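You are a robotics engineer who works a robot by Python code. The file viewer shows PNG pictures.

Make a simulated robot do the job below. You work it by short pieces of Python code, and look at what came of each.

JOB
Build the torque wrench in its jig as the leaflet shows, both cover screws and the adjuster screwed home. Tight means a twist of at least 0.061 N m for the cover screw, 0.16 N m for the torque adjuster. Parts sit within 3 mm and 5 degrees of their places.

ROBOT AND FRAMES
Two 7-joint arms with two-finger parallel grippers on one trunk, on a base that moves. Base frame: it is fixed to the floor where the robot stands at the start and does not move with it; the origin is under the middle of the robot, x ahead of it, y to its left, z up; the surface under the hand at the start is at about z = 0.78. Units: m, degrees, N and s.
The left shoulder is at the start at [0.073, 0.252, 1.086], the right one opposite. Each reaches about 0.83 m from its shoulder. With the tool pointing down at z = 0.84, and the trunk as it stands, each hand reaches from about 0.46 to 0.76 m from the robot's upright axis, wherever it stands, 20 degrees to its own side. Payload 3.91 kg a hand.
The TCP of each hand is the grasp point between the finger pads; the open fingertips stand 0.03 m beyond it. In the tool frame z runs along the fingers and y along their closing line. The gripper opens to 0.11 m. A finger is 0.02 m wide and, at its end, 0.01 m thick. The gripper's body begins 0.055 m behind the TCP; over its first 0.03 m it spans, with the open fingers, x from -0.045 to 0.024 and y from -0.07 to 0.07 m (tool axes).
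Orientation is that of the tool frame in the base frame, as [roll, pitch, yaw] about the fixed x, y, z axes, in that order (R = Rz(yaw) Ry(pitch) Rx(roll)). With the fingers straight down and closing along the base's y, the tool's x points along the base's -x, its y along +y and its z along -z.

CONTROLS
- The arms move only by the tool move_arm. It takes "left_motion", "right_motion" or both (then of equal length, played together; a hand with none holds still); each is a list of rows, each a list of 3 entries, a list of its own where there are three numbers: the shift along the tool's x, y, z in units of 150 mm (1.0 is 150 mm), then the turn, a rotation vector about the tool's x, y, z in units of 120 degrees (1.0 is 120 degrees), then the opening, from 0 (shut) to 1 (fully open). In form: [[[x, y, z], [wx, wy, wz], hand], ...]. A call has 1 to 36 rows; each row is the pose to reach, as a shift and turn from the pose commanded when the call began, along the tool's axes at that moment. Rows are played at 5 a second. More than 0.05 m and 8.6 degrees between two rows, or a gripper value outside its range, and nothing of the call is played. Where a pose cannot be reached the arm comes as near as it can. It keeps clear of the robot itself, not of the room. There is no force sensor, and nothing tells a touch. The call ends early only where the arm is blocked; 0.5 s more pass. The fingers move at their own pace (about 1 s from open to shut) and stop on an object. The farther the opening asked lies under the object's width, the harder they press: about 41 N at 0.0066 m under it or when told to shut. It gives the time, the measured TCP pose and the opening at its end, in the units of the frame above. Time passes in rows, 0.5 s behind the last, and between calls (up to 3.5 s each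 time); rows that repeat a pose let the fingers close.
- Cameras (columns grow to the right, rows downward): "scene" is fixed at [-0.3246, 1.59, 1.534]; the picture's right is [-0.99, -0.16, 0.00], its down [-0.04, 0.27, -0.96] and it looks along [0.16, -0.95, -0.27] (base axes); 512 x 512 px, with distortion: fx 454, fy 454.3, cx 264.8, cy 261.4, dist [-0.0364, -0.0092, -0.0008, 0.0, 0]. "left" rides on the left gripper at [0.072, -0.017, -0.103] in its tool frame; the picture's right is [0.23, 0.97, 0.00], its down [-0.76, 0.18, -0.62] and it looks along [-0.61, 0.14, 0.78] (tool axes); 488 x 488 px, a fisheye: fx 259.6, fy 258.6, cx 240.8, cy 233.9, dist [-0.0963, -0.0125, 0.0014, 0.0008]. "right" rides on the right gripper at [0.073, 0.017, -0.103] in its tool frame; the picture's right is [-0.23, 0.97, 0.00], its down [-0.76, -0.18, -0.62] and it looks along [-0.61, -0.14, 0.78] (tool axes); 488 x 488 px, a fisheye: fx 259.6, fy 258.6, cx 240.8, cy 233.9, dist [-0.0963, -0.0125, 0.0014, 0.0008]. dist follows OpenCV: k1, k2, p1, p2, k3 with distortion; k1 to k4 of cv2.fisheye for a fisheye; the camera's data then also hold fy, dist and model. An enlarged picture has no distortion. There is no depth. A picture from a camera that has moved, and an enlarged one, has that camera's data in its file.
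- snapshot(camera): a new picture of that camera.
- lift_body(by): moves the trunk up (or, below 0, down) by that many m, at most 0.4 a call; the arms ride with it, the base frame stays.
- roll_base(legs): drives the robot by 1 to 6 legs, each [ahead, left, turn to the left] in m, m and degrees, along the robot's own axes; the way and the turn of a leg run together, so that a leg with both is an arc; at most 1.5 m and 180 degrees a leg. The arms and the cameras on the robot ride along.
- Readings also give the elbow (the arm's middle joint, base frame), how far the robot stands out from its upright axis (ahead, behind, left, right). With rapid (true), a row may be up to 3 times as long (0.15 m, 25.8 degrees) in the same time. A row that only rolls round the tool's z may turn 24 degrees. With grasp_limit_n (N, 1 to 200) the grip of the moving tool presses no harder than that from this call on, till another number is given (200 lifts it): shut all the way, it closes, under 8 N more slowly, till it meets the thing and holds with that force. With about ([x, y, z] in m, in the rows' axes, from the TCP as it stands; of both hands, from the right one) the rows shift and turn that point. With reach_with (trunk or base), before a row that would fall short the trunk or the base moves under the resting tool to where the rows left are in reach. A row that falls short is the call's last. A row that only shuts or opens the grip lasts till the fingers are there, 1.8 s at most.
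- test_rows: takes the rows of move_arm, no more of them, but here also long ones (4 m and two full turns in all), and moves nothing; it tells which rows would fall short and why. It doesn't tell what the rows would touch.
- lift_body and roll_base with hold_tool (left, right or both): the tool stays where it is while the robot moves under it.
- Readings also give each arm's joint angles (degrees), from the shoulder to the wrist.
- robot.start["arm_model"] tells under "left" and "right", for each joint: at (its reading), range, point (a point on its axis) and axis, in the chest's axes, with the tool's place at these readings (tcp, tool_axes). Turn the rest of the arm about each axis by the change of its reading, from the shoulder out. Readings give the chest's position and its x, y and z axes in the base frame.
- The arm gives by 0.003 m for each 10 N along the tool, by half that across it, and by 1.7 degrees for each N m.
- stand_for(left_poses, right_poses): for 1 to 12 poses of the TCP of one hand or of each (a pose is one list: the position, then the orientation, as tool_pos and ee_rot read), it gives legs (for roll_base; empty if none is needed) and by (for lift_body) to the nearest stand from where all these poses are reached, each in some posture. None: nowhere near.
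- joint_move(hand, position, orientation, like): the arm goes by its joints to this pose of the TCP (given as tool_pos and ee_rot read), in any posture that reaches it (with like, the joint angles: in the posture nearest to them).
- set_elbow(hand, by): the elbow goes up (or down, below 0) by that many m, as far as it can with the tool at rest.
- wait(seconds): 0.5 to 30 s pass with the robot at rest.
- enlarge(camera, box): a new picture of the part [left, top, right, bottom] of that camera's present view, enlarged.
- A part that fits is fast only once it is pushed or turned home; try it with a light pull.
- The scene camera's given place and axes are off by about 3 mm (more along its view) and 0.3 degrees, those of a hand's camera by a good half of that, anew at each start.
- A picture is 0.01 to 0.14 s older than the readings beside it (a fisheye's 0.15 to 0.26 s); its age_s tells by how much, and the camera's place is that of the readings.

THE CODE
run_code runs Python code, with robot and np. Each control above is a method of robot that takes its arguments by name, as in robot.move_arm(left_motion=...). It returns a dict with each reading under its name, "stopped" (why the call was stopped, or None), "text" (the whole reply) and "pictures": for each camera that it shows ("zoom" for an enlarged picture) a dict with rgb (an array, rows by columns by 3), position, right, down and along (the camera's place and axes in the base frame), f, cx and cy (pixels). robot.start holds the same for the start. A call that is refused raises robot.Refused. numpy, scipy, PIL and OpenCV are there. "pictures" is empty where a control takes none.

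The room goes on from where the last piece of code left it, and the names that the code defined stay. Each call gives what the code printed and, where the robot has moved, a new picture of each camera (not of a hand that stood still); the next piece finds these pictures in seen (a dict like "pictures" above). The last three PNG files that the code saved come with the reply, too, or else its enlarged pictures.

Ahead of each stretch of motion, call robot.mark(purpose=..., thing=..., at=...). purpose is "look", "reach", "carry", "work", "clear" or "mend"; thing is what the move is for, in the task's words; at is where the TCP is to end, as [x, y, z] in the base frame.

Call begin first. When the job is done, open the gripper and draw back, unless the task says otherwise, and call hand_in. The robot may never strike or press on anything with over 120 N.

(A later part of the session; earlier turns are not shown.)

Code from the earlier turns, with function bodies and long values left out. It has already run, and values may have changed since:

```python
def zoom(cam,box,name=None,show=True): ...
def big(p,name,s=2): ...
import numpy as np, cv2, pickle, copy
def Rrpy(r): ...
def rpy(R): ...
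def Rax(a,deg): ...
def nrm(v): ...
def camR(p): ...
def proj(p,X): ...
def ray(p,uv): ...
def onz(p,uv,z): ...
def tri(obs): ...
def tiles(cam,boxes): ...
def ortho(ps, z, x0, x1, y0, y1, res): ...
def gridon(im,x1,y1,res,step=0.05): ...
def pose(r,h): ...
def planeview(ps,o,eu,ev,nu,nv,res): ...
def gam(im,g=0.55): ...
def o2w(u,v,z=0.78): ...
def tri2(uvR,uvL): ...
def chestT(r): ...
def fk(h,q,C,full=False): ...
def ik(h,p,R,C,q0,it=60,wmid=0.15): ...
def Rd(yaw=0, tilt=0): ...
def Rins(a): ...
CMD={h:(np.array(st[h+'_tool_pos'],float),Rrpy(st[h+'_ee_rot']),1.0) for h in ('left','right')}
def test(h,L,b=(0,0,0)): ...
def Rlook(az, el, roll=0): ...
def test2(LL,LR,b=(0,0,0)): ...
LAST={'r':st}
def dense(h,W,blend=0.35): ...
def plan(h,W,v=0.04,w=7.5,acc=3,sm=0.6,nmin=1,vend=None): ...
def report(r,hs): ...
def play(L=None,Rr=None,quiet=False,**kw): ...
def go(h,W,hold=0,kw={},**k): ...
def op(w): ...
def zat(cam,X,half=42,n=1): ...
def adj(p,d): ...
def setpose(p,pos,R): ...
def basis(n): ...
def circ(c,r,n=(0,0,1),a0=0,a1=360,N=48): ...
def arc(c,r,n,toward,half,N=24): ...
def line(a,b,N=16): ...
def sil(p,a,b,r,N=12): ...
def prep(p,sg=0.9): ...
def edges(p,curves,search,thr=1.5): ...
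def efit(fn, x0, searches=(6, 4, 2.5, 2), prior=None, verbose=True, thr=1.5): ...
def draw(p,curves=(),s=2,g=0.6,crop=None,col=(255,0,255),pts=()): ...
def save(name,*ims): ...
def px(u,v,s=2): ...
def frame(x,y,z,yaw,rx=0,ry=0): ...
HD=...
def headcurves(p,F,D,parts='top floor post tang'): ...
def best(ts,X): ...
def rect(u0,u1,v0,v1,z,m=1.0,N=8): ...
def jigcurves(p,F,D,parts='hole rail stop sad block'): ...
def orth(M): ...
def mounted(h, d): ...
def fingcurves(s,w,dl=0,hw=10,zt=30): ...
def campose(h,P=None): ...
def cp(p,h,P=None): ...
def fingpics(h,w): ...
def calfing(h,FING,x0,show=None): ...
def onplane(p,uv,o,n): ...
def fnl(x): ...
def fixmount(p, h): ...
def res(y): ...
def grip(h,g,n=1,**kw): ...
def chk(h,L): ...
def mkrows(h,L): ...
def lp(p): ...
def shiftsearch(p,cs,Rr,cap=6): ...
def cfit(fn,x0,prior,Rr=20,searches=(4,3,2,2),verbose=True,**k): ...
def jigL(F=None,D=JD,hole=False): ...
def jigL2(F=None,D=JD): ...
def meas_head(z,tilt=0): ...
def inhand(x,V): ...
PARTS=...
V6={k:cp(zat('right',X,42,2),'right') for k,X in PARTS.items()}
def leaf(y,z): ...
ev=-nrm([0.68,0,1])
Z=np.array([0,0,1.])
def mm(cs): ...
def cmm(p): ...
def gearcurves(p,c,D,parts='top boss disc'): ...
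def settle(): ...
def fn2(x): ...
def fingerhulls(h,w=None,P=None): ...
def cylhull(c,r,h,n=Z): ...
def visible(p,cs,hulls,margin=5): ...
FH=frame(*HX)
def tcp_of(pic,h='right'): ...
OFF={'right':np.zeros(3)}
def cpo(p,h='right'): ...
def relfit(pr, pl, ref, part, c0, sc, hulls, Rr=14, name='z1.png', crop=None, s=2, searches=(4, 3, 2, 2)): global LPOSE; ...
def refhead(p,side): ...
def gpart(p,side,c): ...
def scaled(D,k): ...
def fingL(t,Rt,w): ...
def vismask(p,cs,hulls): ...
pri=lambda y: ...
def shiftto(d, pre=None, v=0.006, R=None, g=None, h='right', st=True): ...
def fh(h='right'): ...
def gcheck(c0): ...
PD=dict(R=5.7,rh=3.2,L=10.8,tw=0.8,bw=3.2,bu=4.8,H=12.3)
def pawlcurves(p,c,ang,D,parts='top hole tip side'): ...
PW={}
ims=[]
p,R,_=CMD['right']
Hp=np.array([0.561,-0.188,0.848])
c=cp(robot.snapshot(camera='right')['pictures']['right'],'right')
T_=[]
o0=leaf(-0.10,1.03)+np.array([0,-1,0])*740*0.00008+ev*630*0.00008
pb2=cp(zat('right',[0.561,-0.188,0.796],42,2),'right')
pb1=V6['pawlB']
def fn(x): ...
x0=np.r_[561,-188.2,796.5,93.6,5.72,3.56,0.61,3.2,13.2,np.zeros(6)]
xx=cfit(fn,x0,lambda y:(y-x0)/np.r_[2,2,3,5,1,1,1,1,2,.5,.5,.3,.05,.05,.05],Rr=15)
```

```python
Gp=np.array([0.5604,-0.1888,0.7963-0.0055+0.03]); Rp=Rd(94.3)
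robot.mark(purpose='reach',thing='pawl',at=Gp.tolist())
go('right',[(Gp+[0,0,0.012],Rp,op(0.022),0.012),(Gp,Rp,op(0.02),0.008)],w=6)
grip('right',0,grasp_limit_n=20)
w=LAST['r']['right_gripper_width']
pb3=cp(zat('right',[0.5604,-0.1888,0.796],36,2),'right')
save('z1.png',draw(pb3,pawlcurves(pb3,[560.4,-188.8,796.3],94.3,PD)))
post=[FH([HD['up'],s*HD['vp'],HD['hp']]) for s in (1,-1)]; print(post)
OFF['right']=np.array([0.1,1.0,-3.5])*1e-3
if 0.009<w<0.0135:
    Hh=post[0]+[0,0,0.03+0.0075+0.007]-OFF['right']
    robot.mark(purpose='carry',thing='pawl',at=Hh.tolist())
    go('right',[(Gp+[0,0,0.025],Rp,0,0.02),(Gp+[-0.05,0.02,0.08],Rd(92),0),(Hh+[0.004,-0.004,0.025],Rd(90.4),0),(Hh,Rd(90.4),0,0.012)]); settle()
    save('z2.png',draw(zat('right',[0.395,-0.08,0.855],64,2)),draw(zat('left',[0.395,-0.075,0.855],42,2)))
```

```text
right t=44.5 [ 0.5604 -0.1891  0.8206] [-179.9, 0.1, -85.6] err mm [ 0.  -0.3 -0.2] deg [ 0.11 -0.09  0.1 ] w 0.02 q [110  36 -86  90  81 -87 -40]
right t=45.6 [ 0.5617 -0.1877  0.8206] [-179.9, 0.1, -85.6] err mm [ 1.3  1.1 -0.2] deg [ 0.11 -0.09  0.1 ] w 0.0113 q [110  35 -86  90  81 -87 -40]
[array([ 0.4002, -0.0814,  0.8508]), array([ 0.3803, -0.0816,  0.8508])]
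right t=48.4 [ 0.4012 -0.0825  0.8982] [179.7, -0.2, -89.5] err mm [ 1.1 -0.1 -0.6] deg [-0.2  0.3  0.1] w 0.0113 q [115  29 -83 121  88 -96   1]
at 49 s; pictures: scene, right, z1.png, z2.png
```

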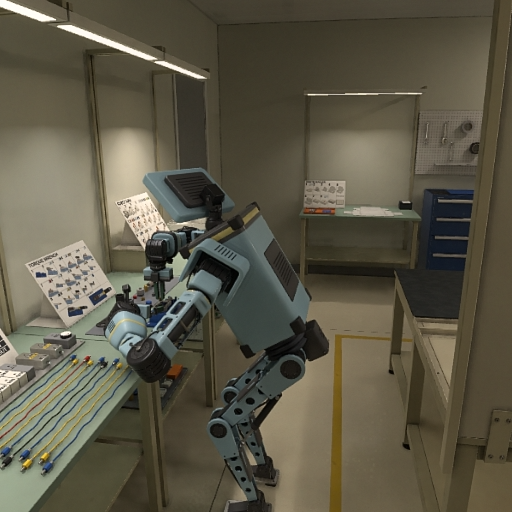

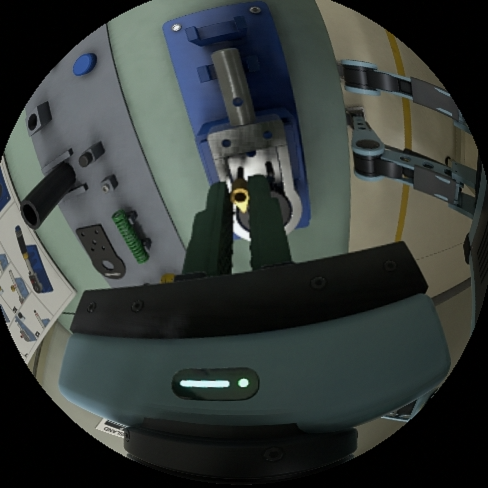

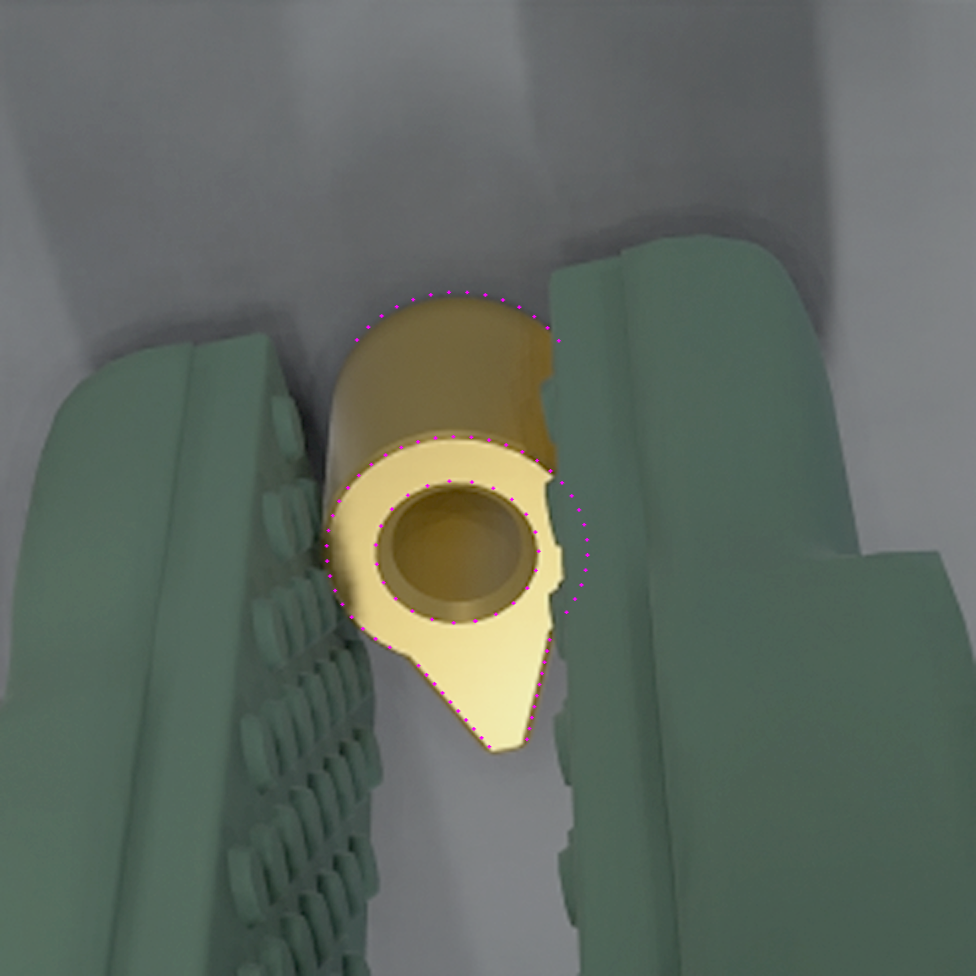

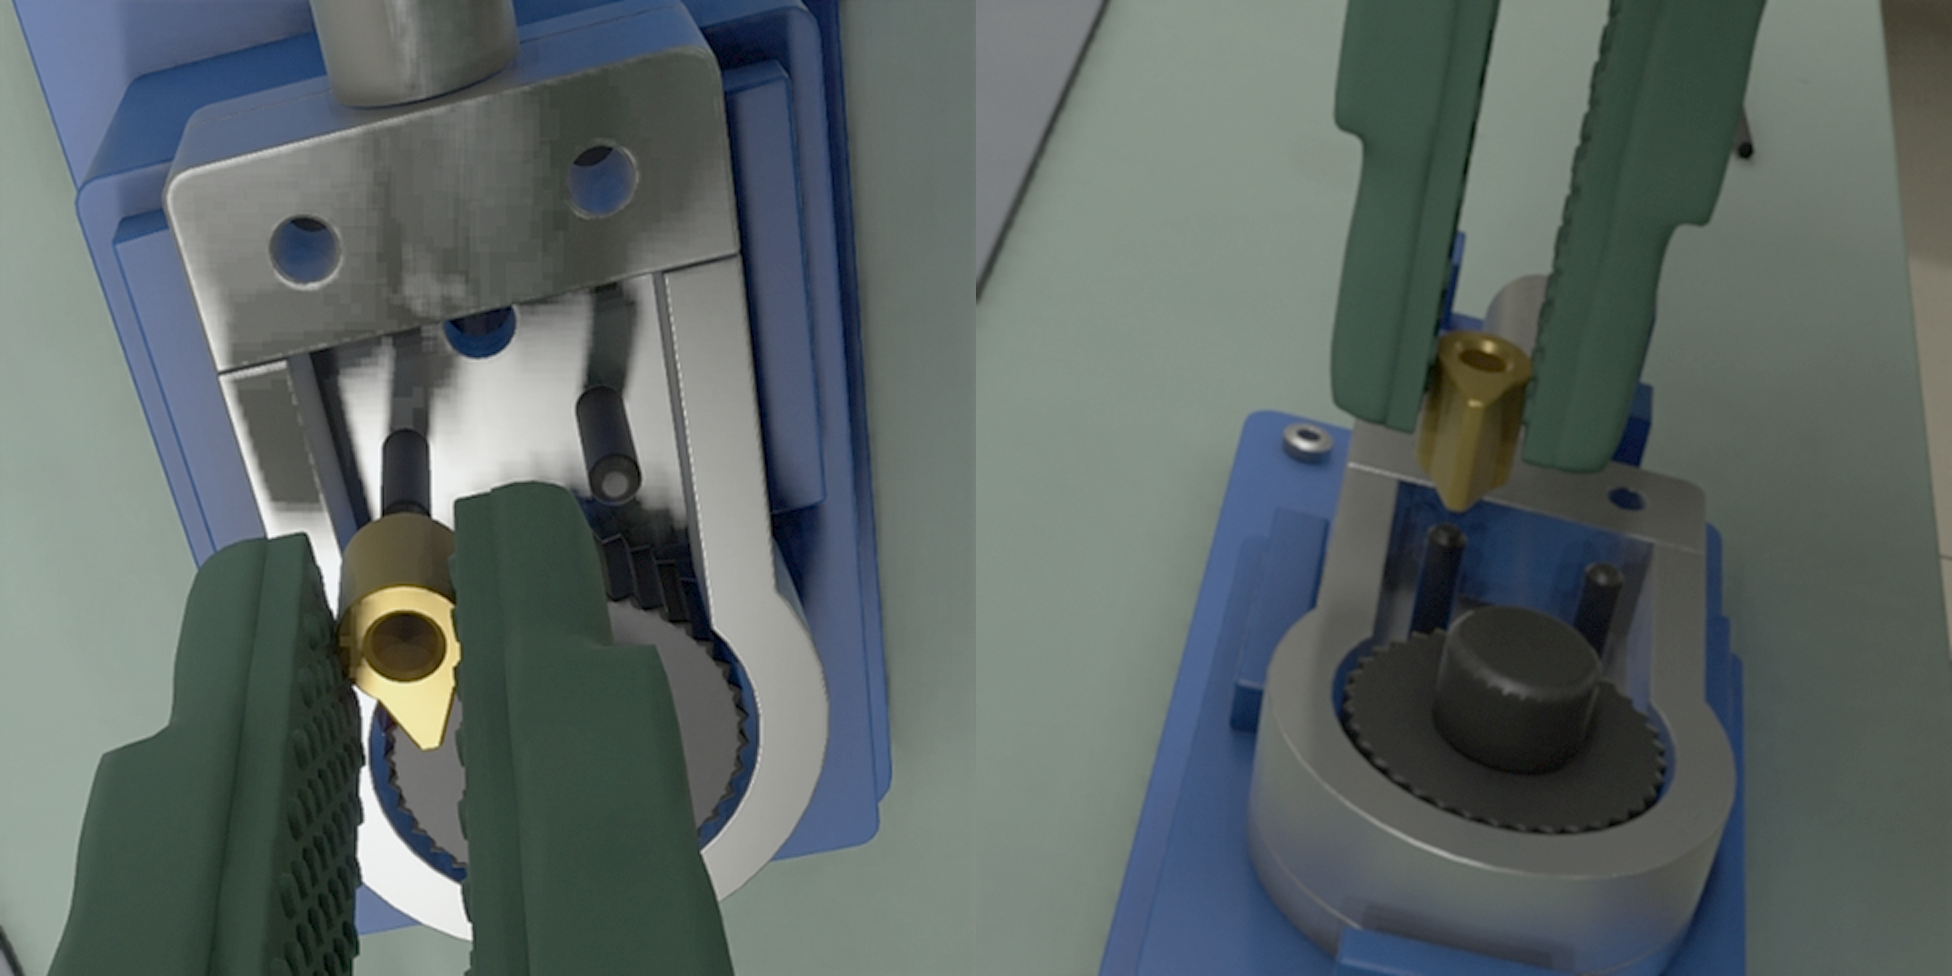

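```python
def refhead2(p,side): return headcurves(p,FH,HD,'top post')
def ppart(p,side,c):
    if side=='right': return pawlcurves(p,c[:3],c[3],PD,'hole tip')+[frame(*c[:4])(arc([0,0,0],PD['R'],Z,[-1,0,0],50,14))]
    return pawlcurves(p,c[:3],c[3],PD,'hole tip')+[frame(*c[:4])(arc([0,0,-0.2],5.9,Z,[-1,0,0],60,14))]
gearhull=[cylhull(FH([0,0,10]),0.009,0.01)]
def pcheck(c0,tgt,Rr=14):
    X=(c0[:3]*1e-3+tgt)/2
    pr=zat('right',X+[0,-0.004,-0.005],64,2); pl=zat('left',X+[0,0.005,-0.004],42,3)
    c=relfit(pr,pl,refhead2,ppart,c0,[2,2,2,3],fh()+gearhull+[cylhull(c0[:3]*1e-3,0.0075,0.0135)],Rr=Rr)
    print('pawl bottom - post top',c[:3]-[0,0,13]-tgt*1000,'angle',c[3]-90.4); return c
c0=np.r_[(CMD['right'][0]+OFF['right'])*1000+[0,0,-24.5],90.4]
c=pcheck(c0,post[0])
```

```text
shifts [array([ 0., -3.]), array([0., 0.]), array([0., 2.]), array([1., 0.])]
fit [400.31 -81.11 871.57  90.82  -0.08   0.48  -0.31  -0.07   0.08  -0.14  -0.3    0.53  -1.29   0.05   0.01  -0.01] 
 sd [0.09 0.11 0.11 0.79 0.38 0.41 0.21 0.13 0.11 0.11 0.31 0.32 0.62 0.07 0.06 0.07] medres 0.15
tcp-cmd [ 0.09  1.32 -2.86] rot [ 0.06 -0.04  0.16] part in tool [ 0.04 -0.14 24.4 ]
pawl bottom - post top [0.1386 0.314  7.7411] angle 0.42236293475858133
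at 49 s; pictures: z1.png
```

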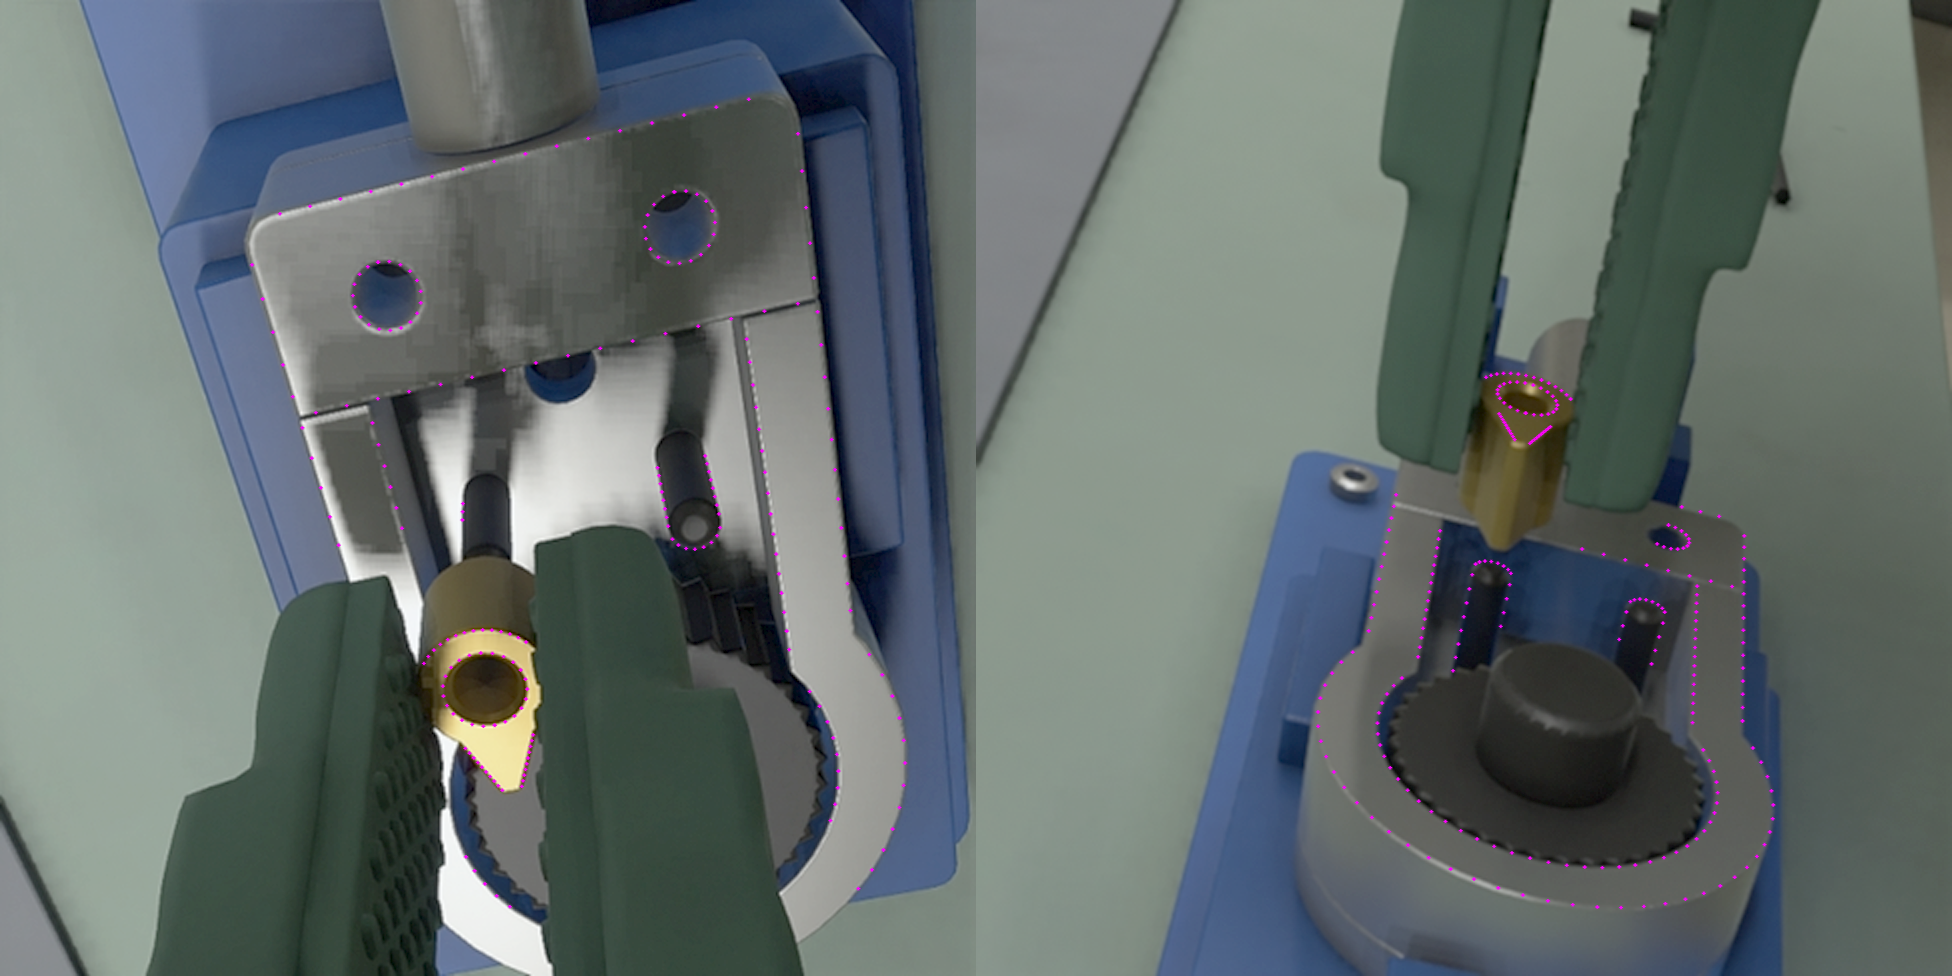

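```python
d=np.array([-0.14,-0.2,-14.3])
robot.mark(purpose='carry',thing='pawl',at=(CMD['right'][0]+d*1e-3).tolist())
shiftto(d,pre=4,v=0.004)
c=pcheck(c+np.r_[d,0],post[0])
```

```text
right t=50.3 [ 0.3994 -0.0815  0.8858] [179.7, -0.1, -89.5] err mm [-0.5  1.1  1.3] deg [-0.1  0.3  0.1] w 0.0112 q [113  29 -84 121  86 -95   0]
shifts [array([ 0., -2.]), array([ 1., -1.]), array([0., 2.]), array([1., 1.])]
fit [400.15 -81.09 857.44  89.67  -0.11   0.11   0.06  -0.05   0.05  -0.14  -0.18   0.58  -1.03   0.05   0.02  -0.01] 
 sd [0.08 0.09 0.09 0.81 0.36 0.39 0.23 0.13 0.12 0.11 0.32 0.31 0.59 0.07 0.06 0.07] medres 0.16
tcp-cmd [ 0.13  1.53 -2.78] rot [ 0.03 -0.05  0.14] part in tool [ 0.01 -0.06 24.31]
pawl bottom - post top [-0.0226  0.3312 -6.3909] angle -0.7282186753376436
at 51 s; pictures: scene, right, z1.png
```

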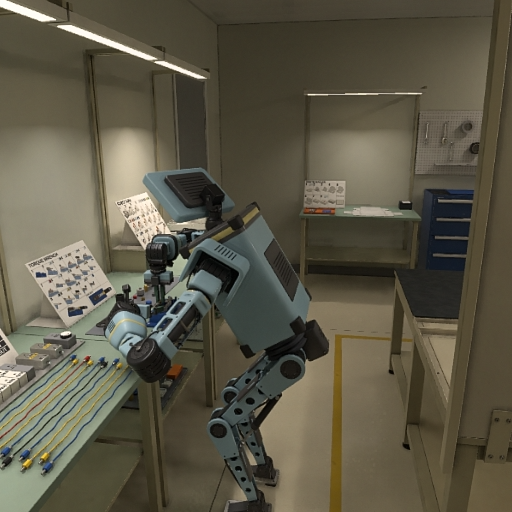

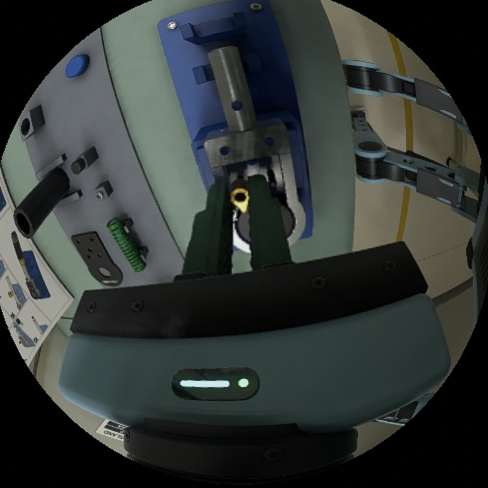

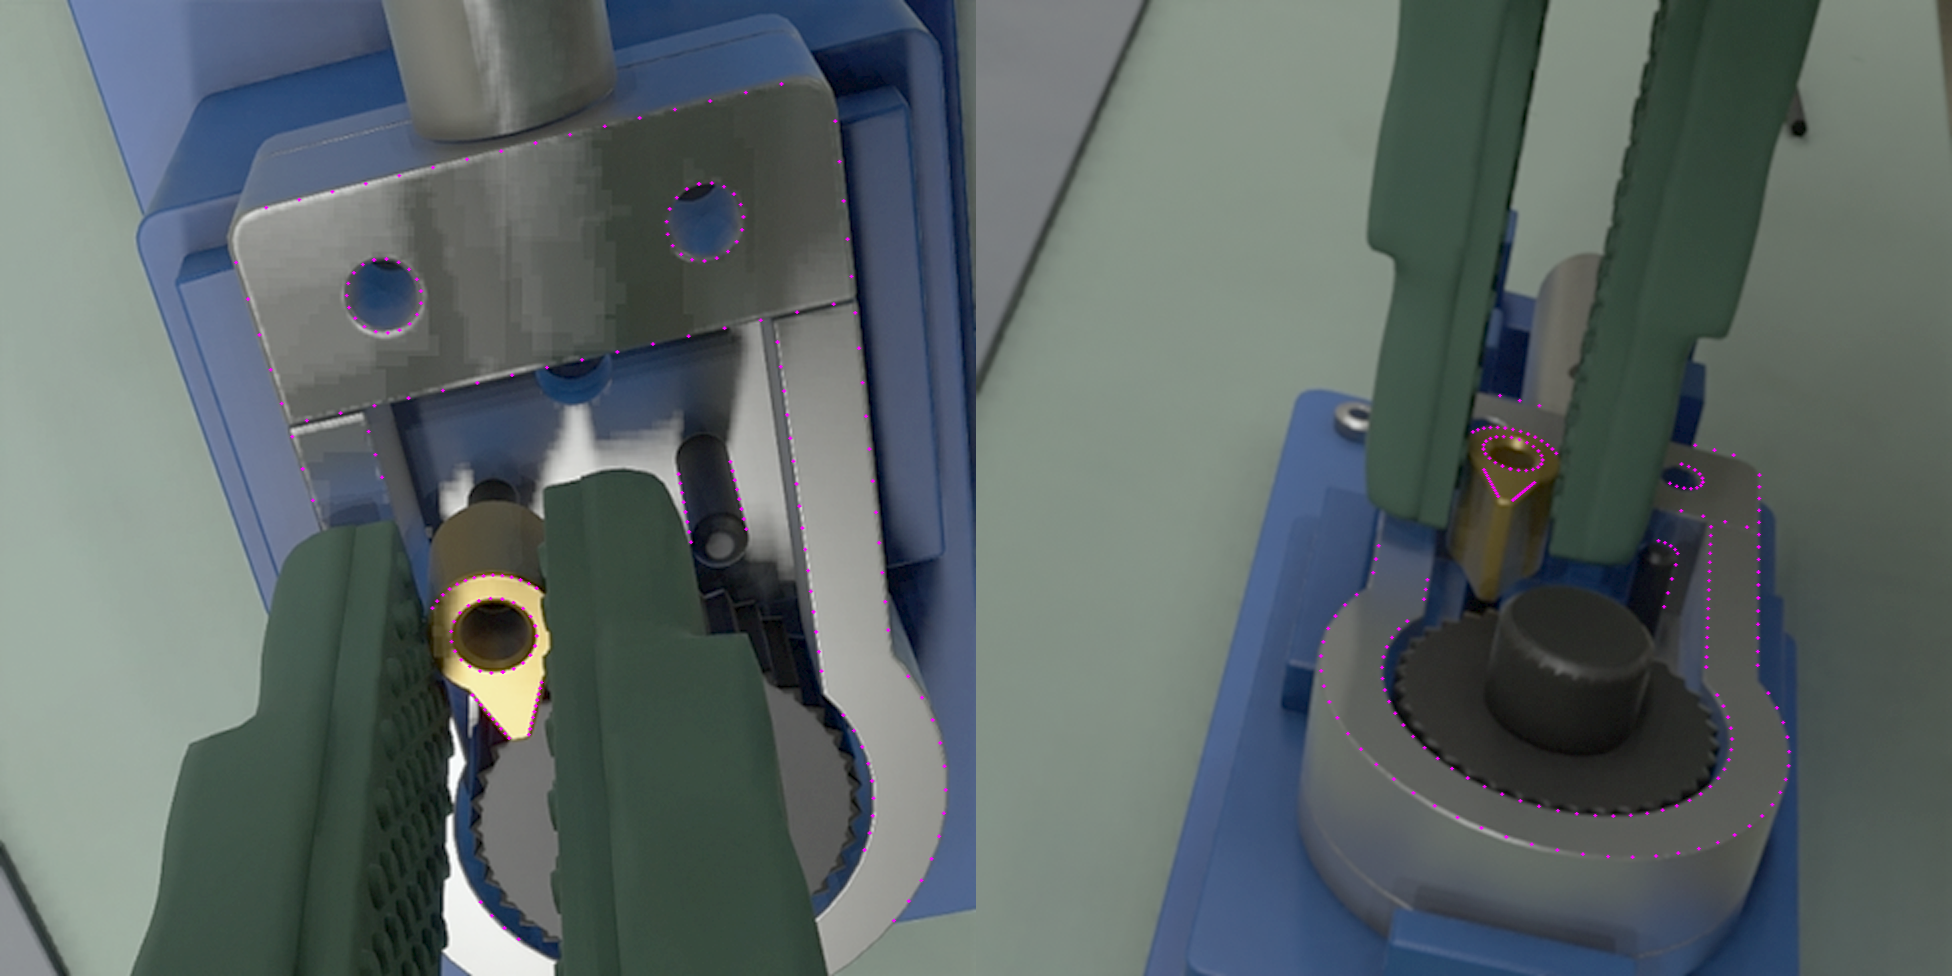

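```python
p,R,_=CMD['right']
robot.mark(purpose='clear',thing='pawl',at=(p+[0,0,0.03]).tolist())
grip('right',op(0.017))
Hp=np.array([0.569,-0.265,0.842]); Rp=Rd(202)
W=[(p+[0,0,0.03],R,op(0.017),0.02),(np.array([0.49,-0.19,0.90]),Rd(140),op(0.022)),(Hp+[0,0,0.02],Rp,op(0.022)),(Hp,Rp,op(0.022),0.012)]
t=chk('right',plan('right',W,w=8)); print(t)
if 'every row' in t:
    robot.mark(purpose='reach',thing='pawl',at=Hp.tolist())
    go('right',W,w=8); settle()
    pa2=cp(zat('right',[0.569,-0.265,0.796],42,2),'right'); prep(pa2)
    def fn(x): return [(pa2,pawlcurves(pa2,[x[0],x[1],796.3],x[2],PD))]
    x0=np.array([569.4,-264.8,-148.0]); pA=cfit(fn,x0,lambda y:(y-x0)/[3,3,3],Rr=25)
    save('z1.png',draw(*fn(pA)[0]),draw(zat('left',[0.39,-0.075,0.845],30,3)))
```

```text
right t=51.4 [ 0.3995 -0.0816  0.8859] [179.7, -0.2, -89.5] err mm [-0.4  1.   1.4] deg [-0.2  0.3  0.1] w 0.0172 q [113  29 -84 121  86 -95   0]
every row is in reach
right t=55.9 [ 0.5681 -0.2647  0.8418] [-179.8, 0.1, 21.9] err mm [-0.9  0.3 -0.2] deg [ 0.15  0.17 -0.1 ] w 0.0211 q [ 112   44  -86   88   84  -88 -157]
shifts [array([ 4., 11.])]
fit [ 568.08 -265.49 -146.58] 
 sd [0.04 0.05 0.49] medres 0.09
at 56 s; pictures: scene, right, z1.png
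```

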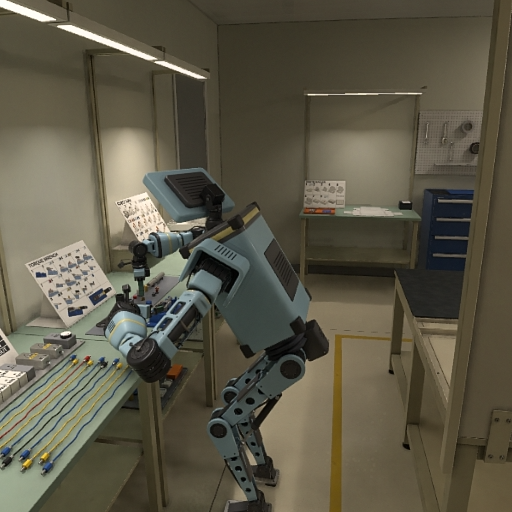

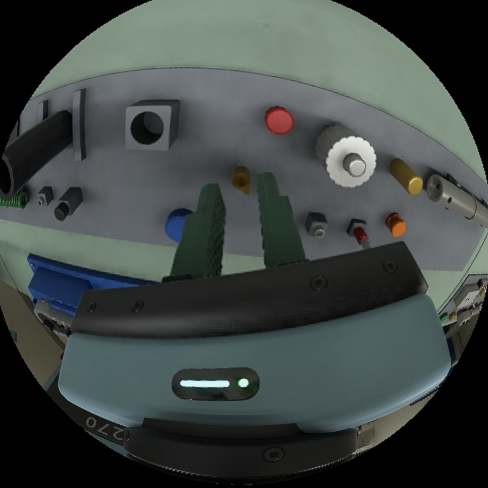

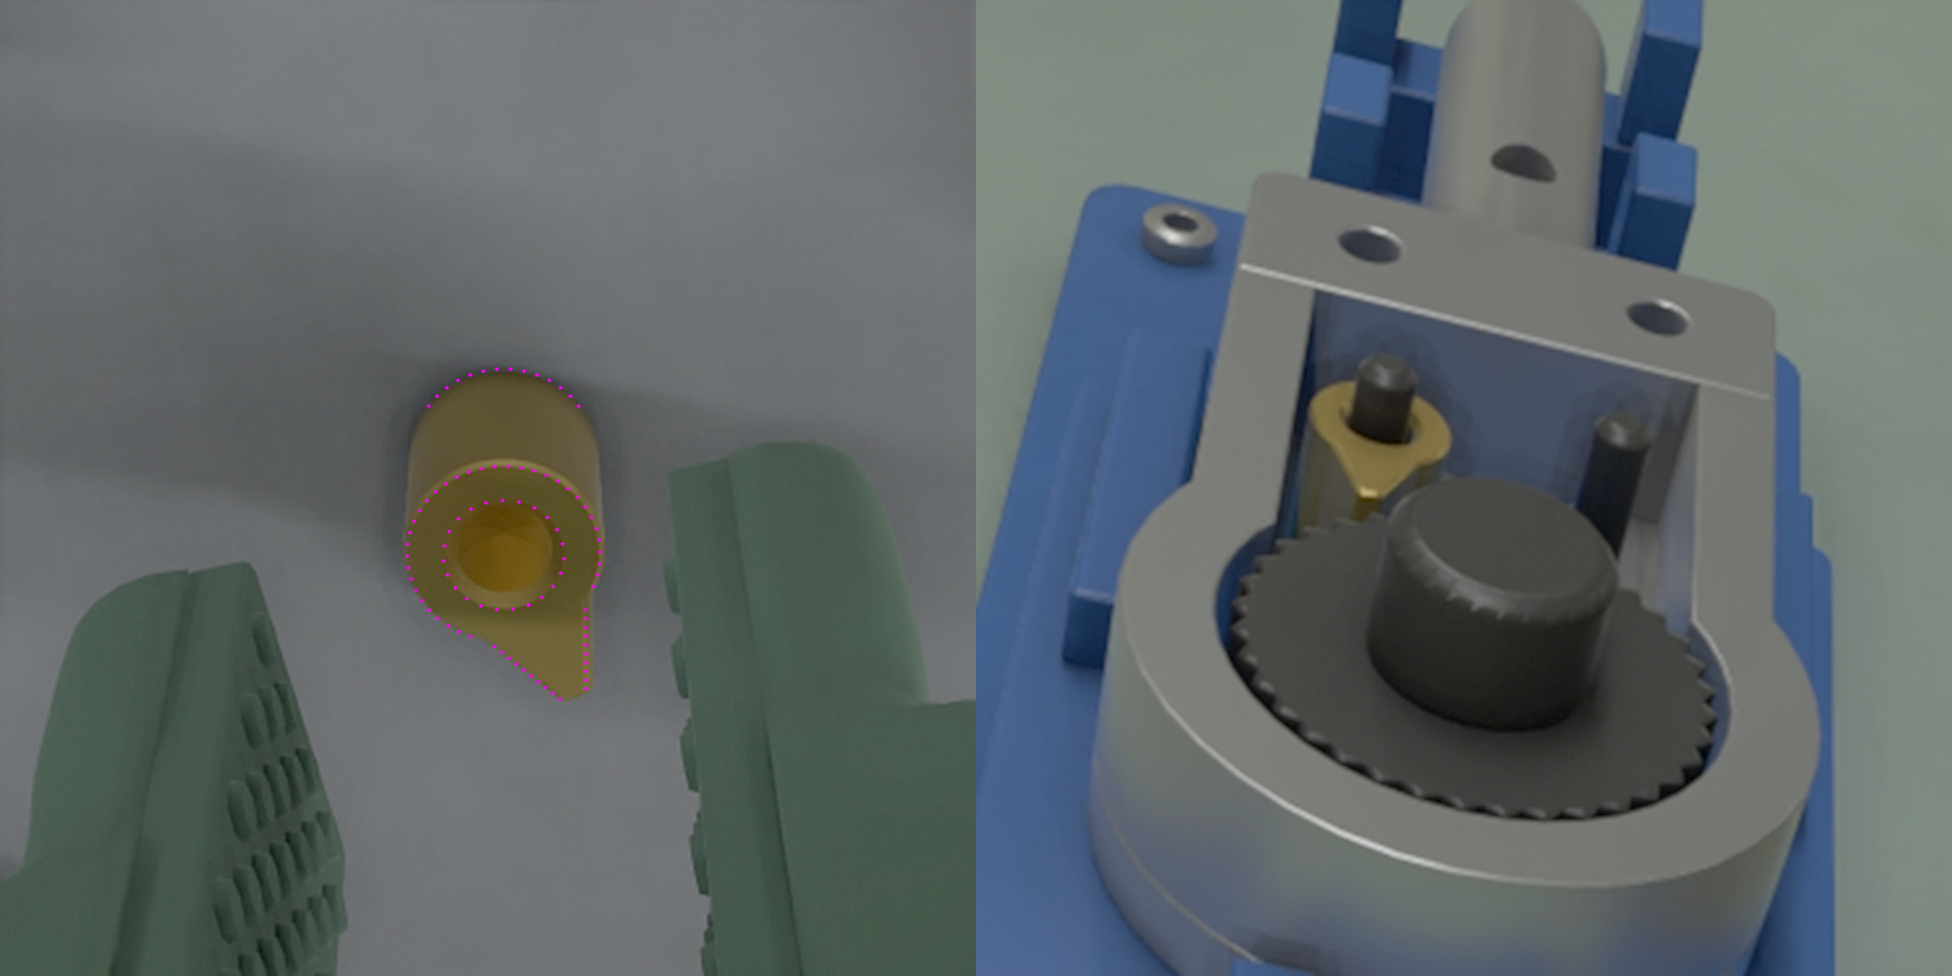

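```python
PARTS.update(sel=[0.5411,-0.3696,0.808],roller=[0.556,-0.4065,0.795],plunger=[0.6053,-0.3854,0.805])
V7={k:cp(zat('right',np.array(PARTS[k])+[0,0,0.003],36,2),'right') for k in ('knob','adj','screwA','sel','roller','plunger','pin')}
Gp=np.array([pA[0]*1e-3,pA[1]*1e-3,0.7963-0.0055+0.03])
robot.mark(purpose='reach',thing='pawl',at=Gp.tolist())
go('right',[(Gp,Rp,op(0.019),0.008)])
grip('right',0,grasp_limit_n=20)
w=LAST['r']['right_gripper_width']
OFF['right']=np.array([0.1,1.4,-2.9])*1e-3
if 0.009<w<0.0135:
    Hh=post[1]+[0,0,0.03+0.0075+0.006]-OFF['right']; Rq=Rd(90.4-(pA[2]+360-202))
    robot.mark(purpose='carry',thing='pawl',at=Hh.tolist())
    go('right',[(Gp+[0,0,0.025],Rp,0,0.02),(np.array([0.48,-0.19,0.905]),Rd(140),0),(Hh+[0.003,-0.003,0.025],Rq,0),(Hh,Rq,0,0.012)],w=8); settle()
    c0=np.r_[(CMD['right'][0]+OFF['right'])*1000+[0,0,-24.5],90.4]
    c=pcheck(c0,post[1])
save('z2.png',*[draw(V7[k]) for k in ('sel','screwA')])
```

```text
right t=57.7 [ 0.5679 -0.2658  0.8198] [-179.8, 0.1, 21.9] err mm [-0.2 -0.3 -1. ] deg [ 0.15  0.17 -0.1 ] w 0.0191 q [ 109   44  -86   88   82  -86 -157]
right t=58.5 [ 0.5678 -0.2658  0.8198] [-179.8, 0.0, 21.9] err mm [-0.3 -0.3 -1. ] deg [ 0.19  0.07 -0.1 ] w 0.0112 q [ 109   44  -86   88   82  -86 -157]
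right t=63.3 [ 0.381  -0.0821  0.8973] [179.9, 0.2, -100.9] err mm [0.8 0.9 0.1] deg [0.22 0.06 0.12] w 0.0112 q [115  30 -84 125  88 -96  16]
shifts [array([-4.,  2.]), array([-2., -1.]), array([0., 2.]), array([3., 1.])]
fit [379.41 -82.04 870.12  91.25   0.51  -0.21  -0.62   0.     0.1   -0.08  -0.12  -0.28   0.02   0.02  -0.01   0.  ] 
 sd [0.1  0.11 0.1  0.76 0.42 0.43 0.39 0.14 0.14 0.12 0.3  0.29 0.45 0.06 0.06 0.06] medres 0.11
tcp-cmd [-0.78  1.19 -2.55] rot [0.01 0.03 0.13] part in tool [ 0.26 -0.1  24.56]
pawl bottom - post top [-0.8476 -0.4798  6.288 ] angle 0.8490966754105926
at 64 s; pictures: scene, right, z1.png, z2.png
```

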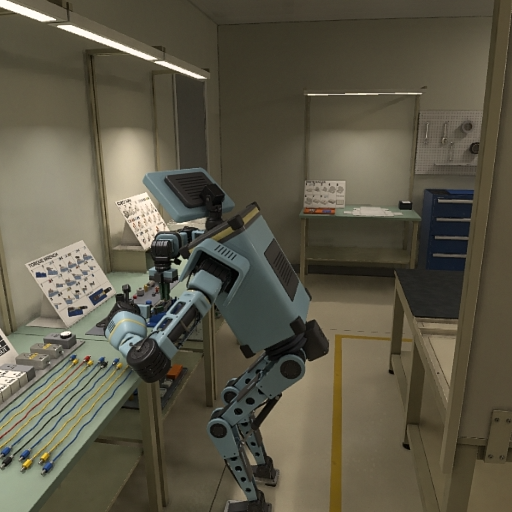

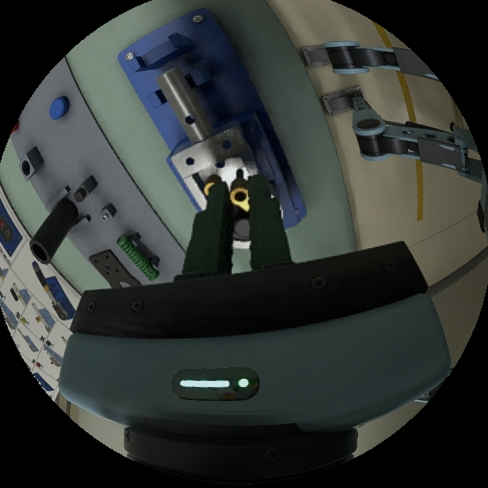

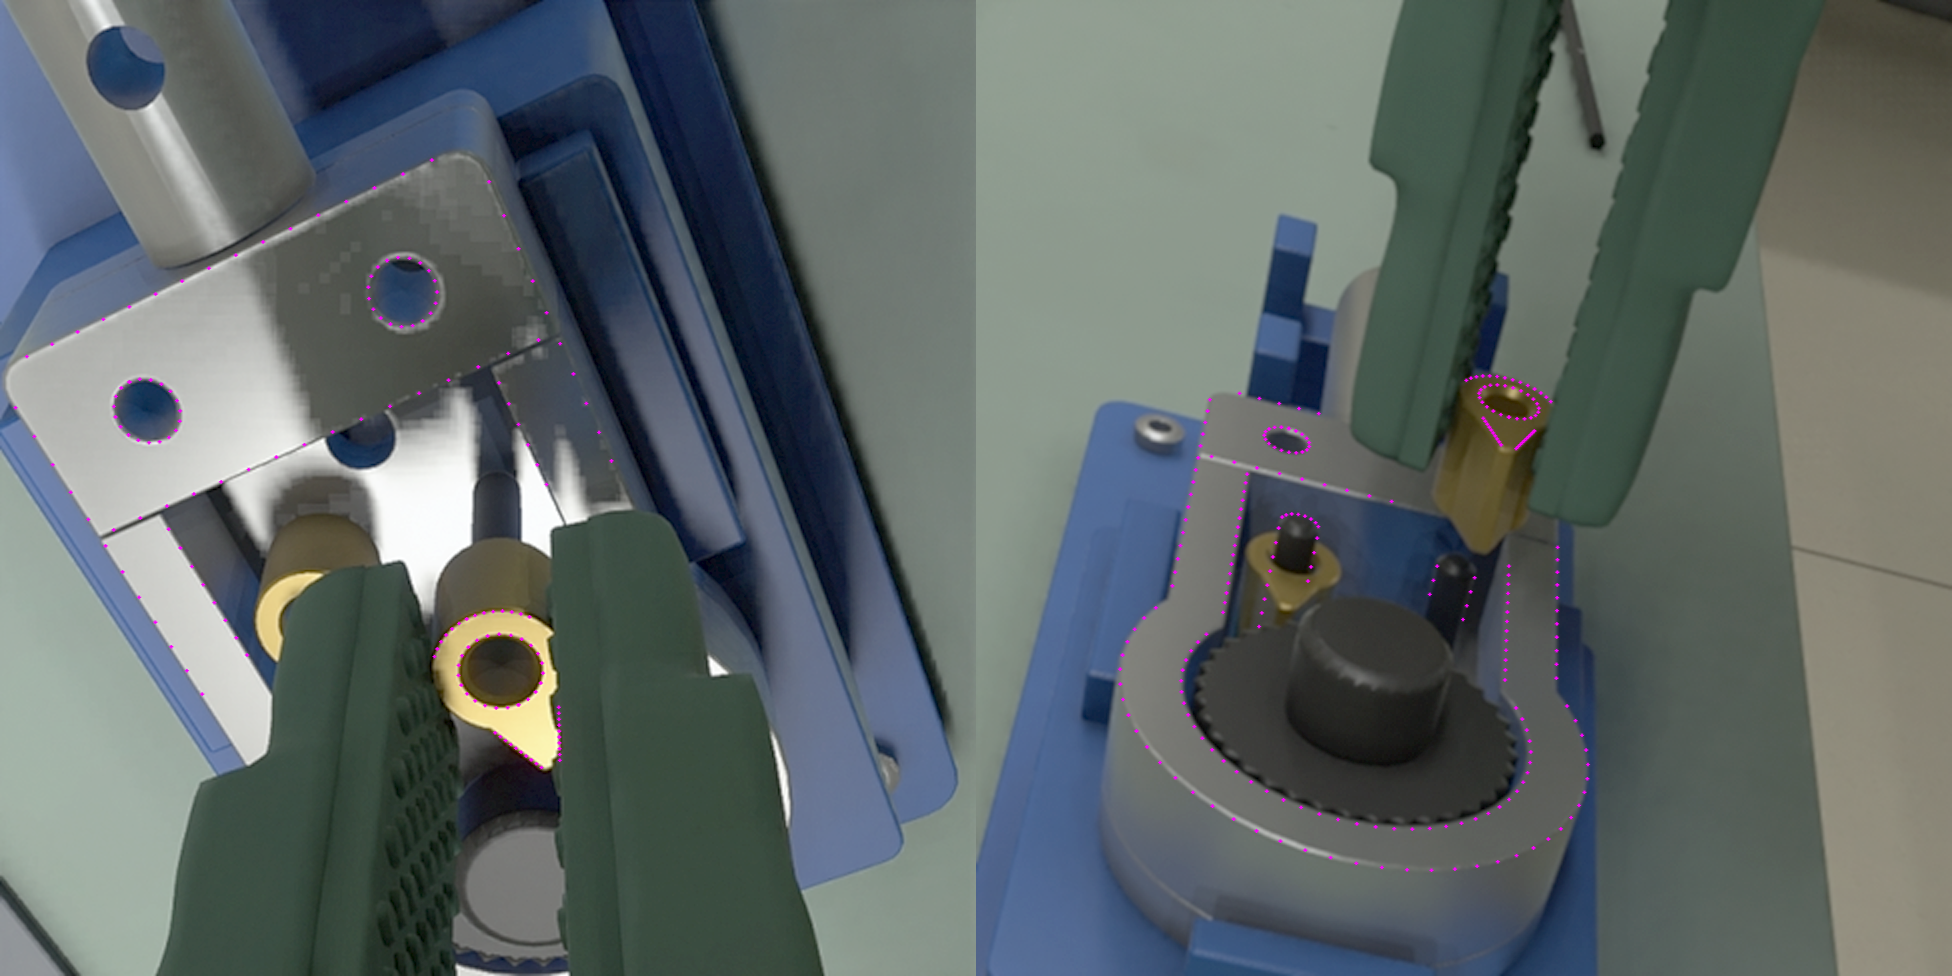

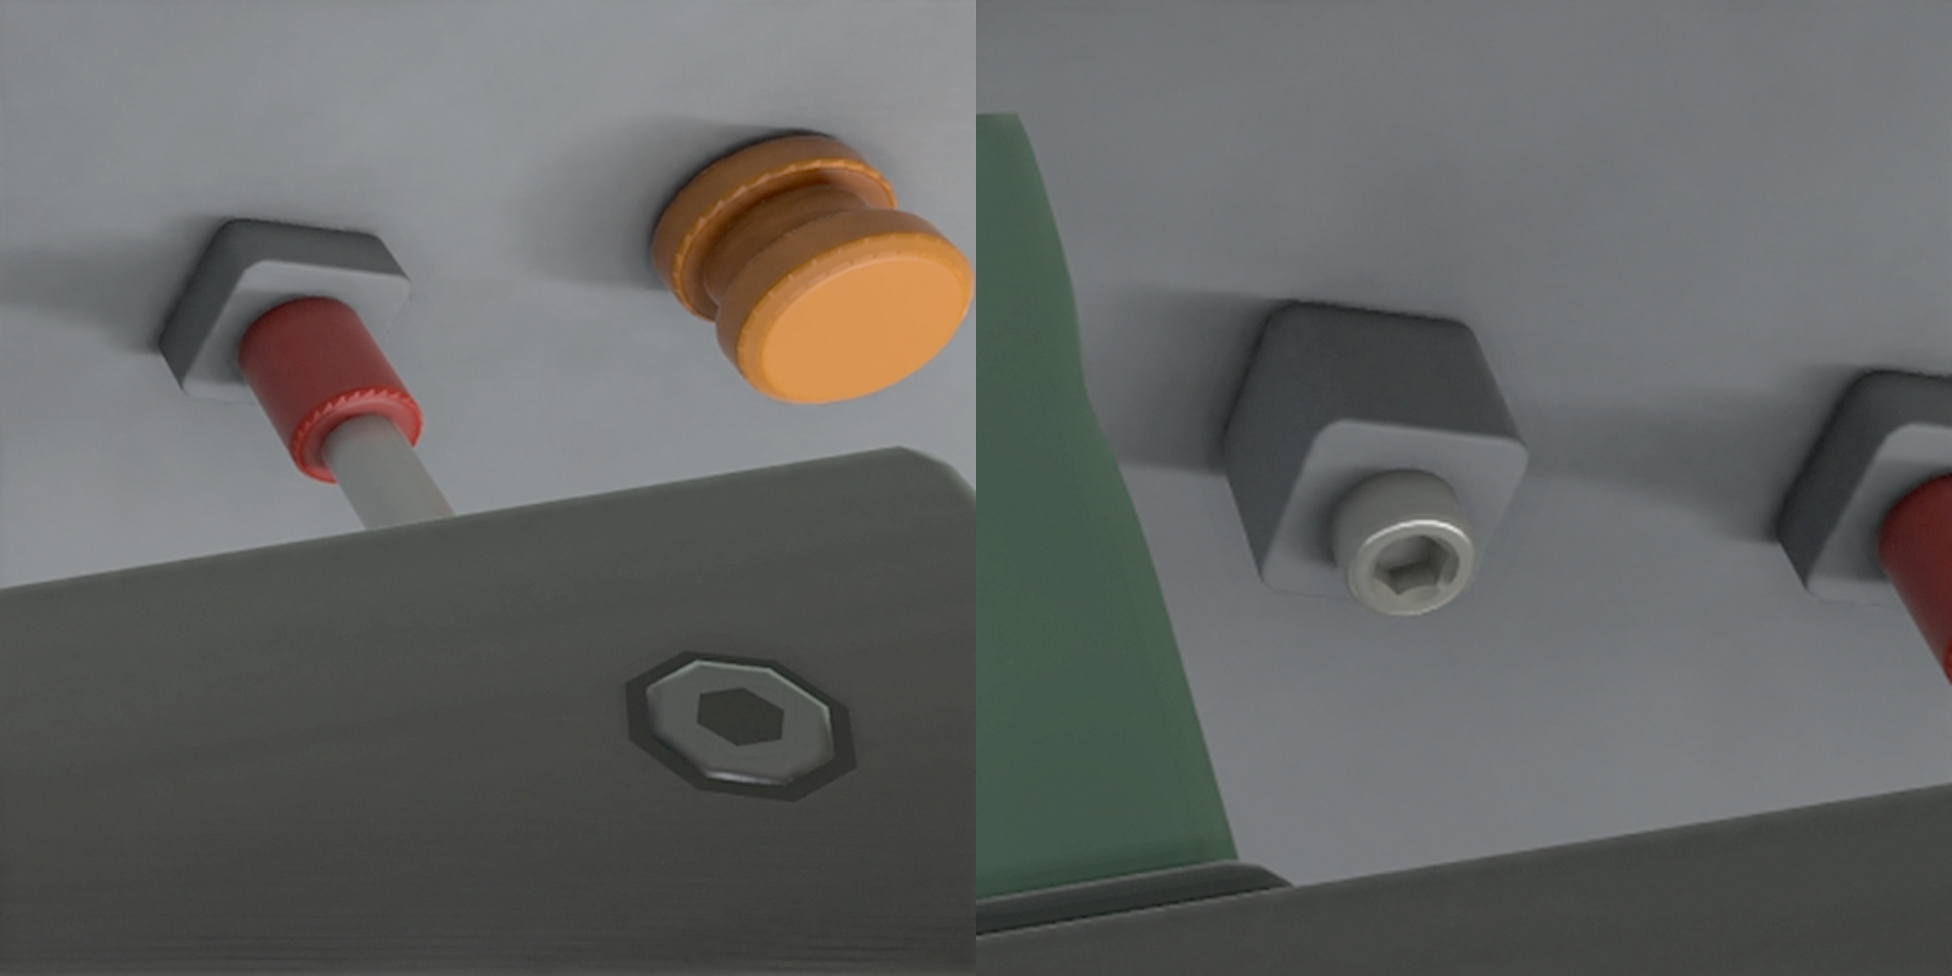

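```python
d=np.array([0.95,0.55,-12.9])
robot.mark(purpose='carry',thing='pawl',at=(CMD['right'][0]+d*1e-3).tolist())
shiftto(d,pre=3,v=0.004,R=Rax(Z,-0.7)@CMD['right'][1])
c=pcheck(c+np.r_[d,-0.7],post[1])
```

```text
right t=65.1 [ 0.381  -0.0826  0.8857] [179.8, 0.3, -101.7] err mm [-0.1 -0.2  1.4] deg [0.33 0.13 0.02] w 0.0112 q [113  30 -85 124  86 -95  16]
shifts [array([ 1., -3.]), array([-2., -1.]), array([0., 2.]), array([-1.,  0.])]
fit [380.71 -81.44 857.69  91.3   -0.19   0.39   0.11  -0.03  -0.03   0.03  -0.15   0.44  -1.01   0.04   0.01   0.  ] 
 sd [0.08 0.08 0.1  0.75 0.37 0.39 0.32 0.14 0.14 0.11 0.31 0.29 0.61 0.06 0.06 0.06] medres 0.12
tcp-cmd [-0.38  1.47 -2.35] rot [ 0.02 -0.02 -0.04] part in tool [ 0.51 -0.08 24.29]
pawl bottom - post top [ 0.4498  0.1218 -6.141 ] angle 0.8955518435443395
at 66 s; pictures: scene, right, z1.png
```

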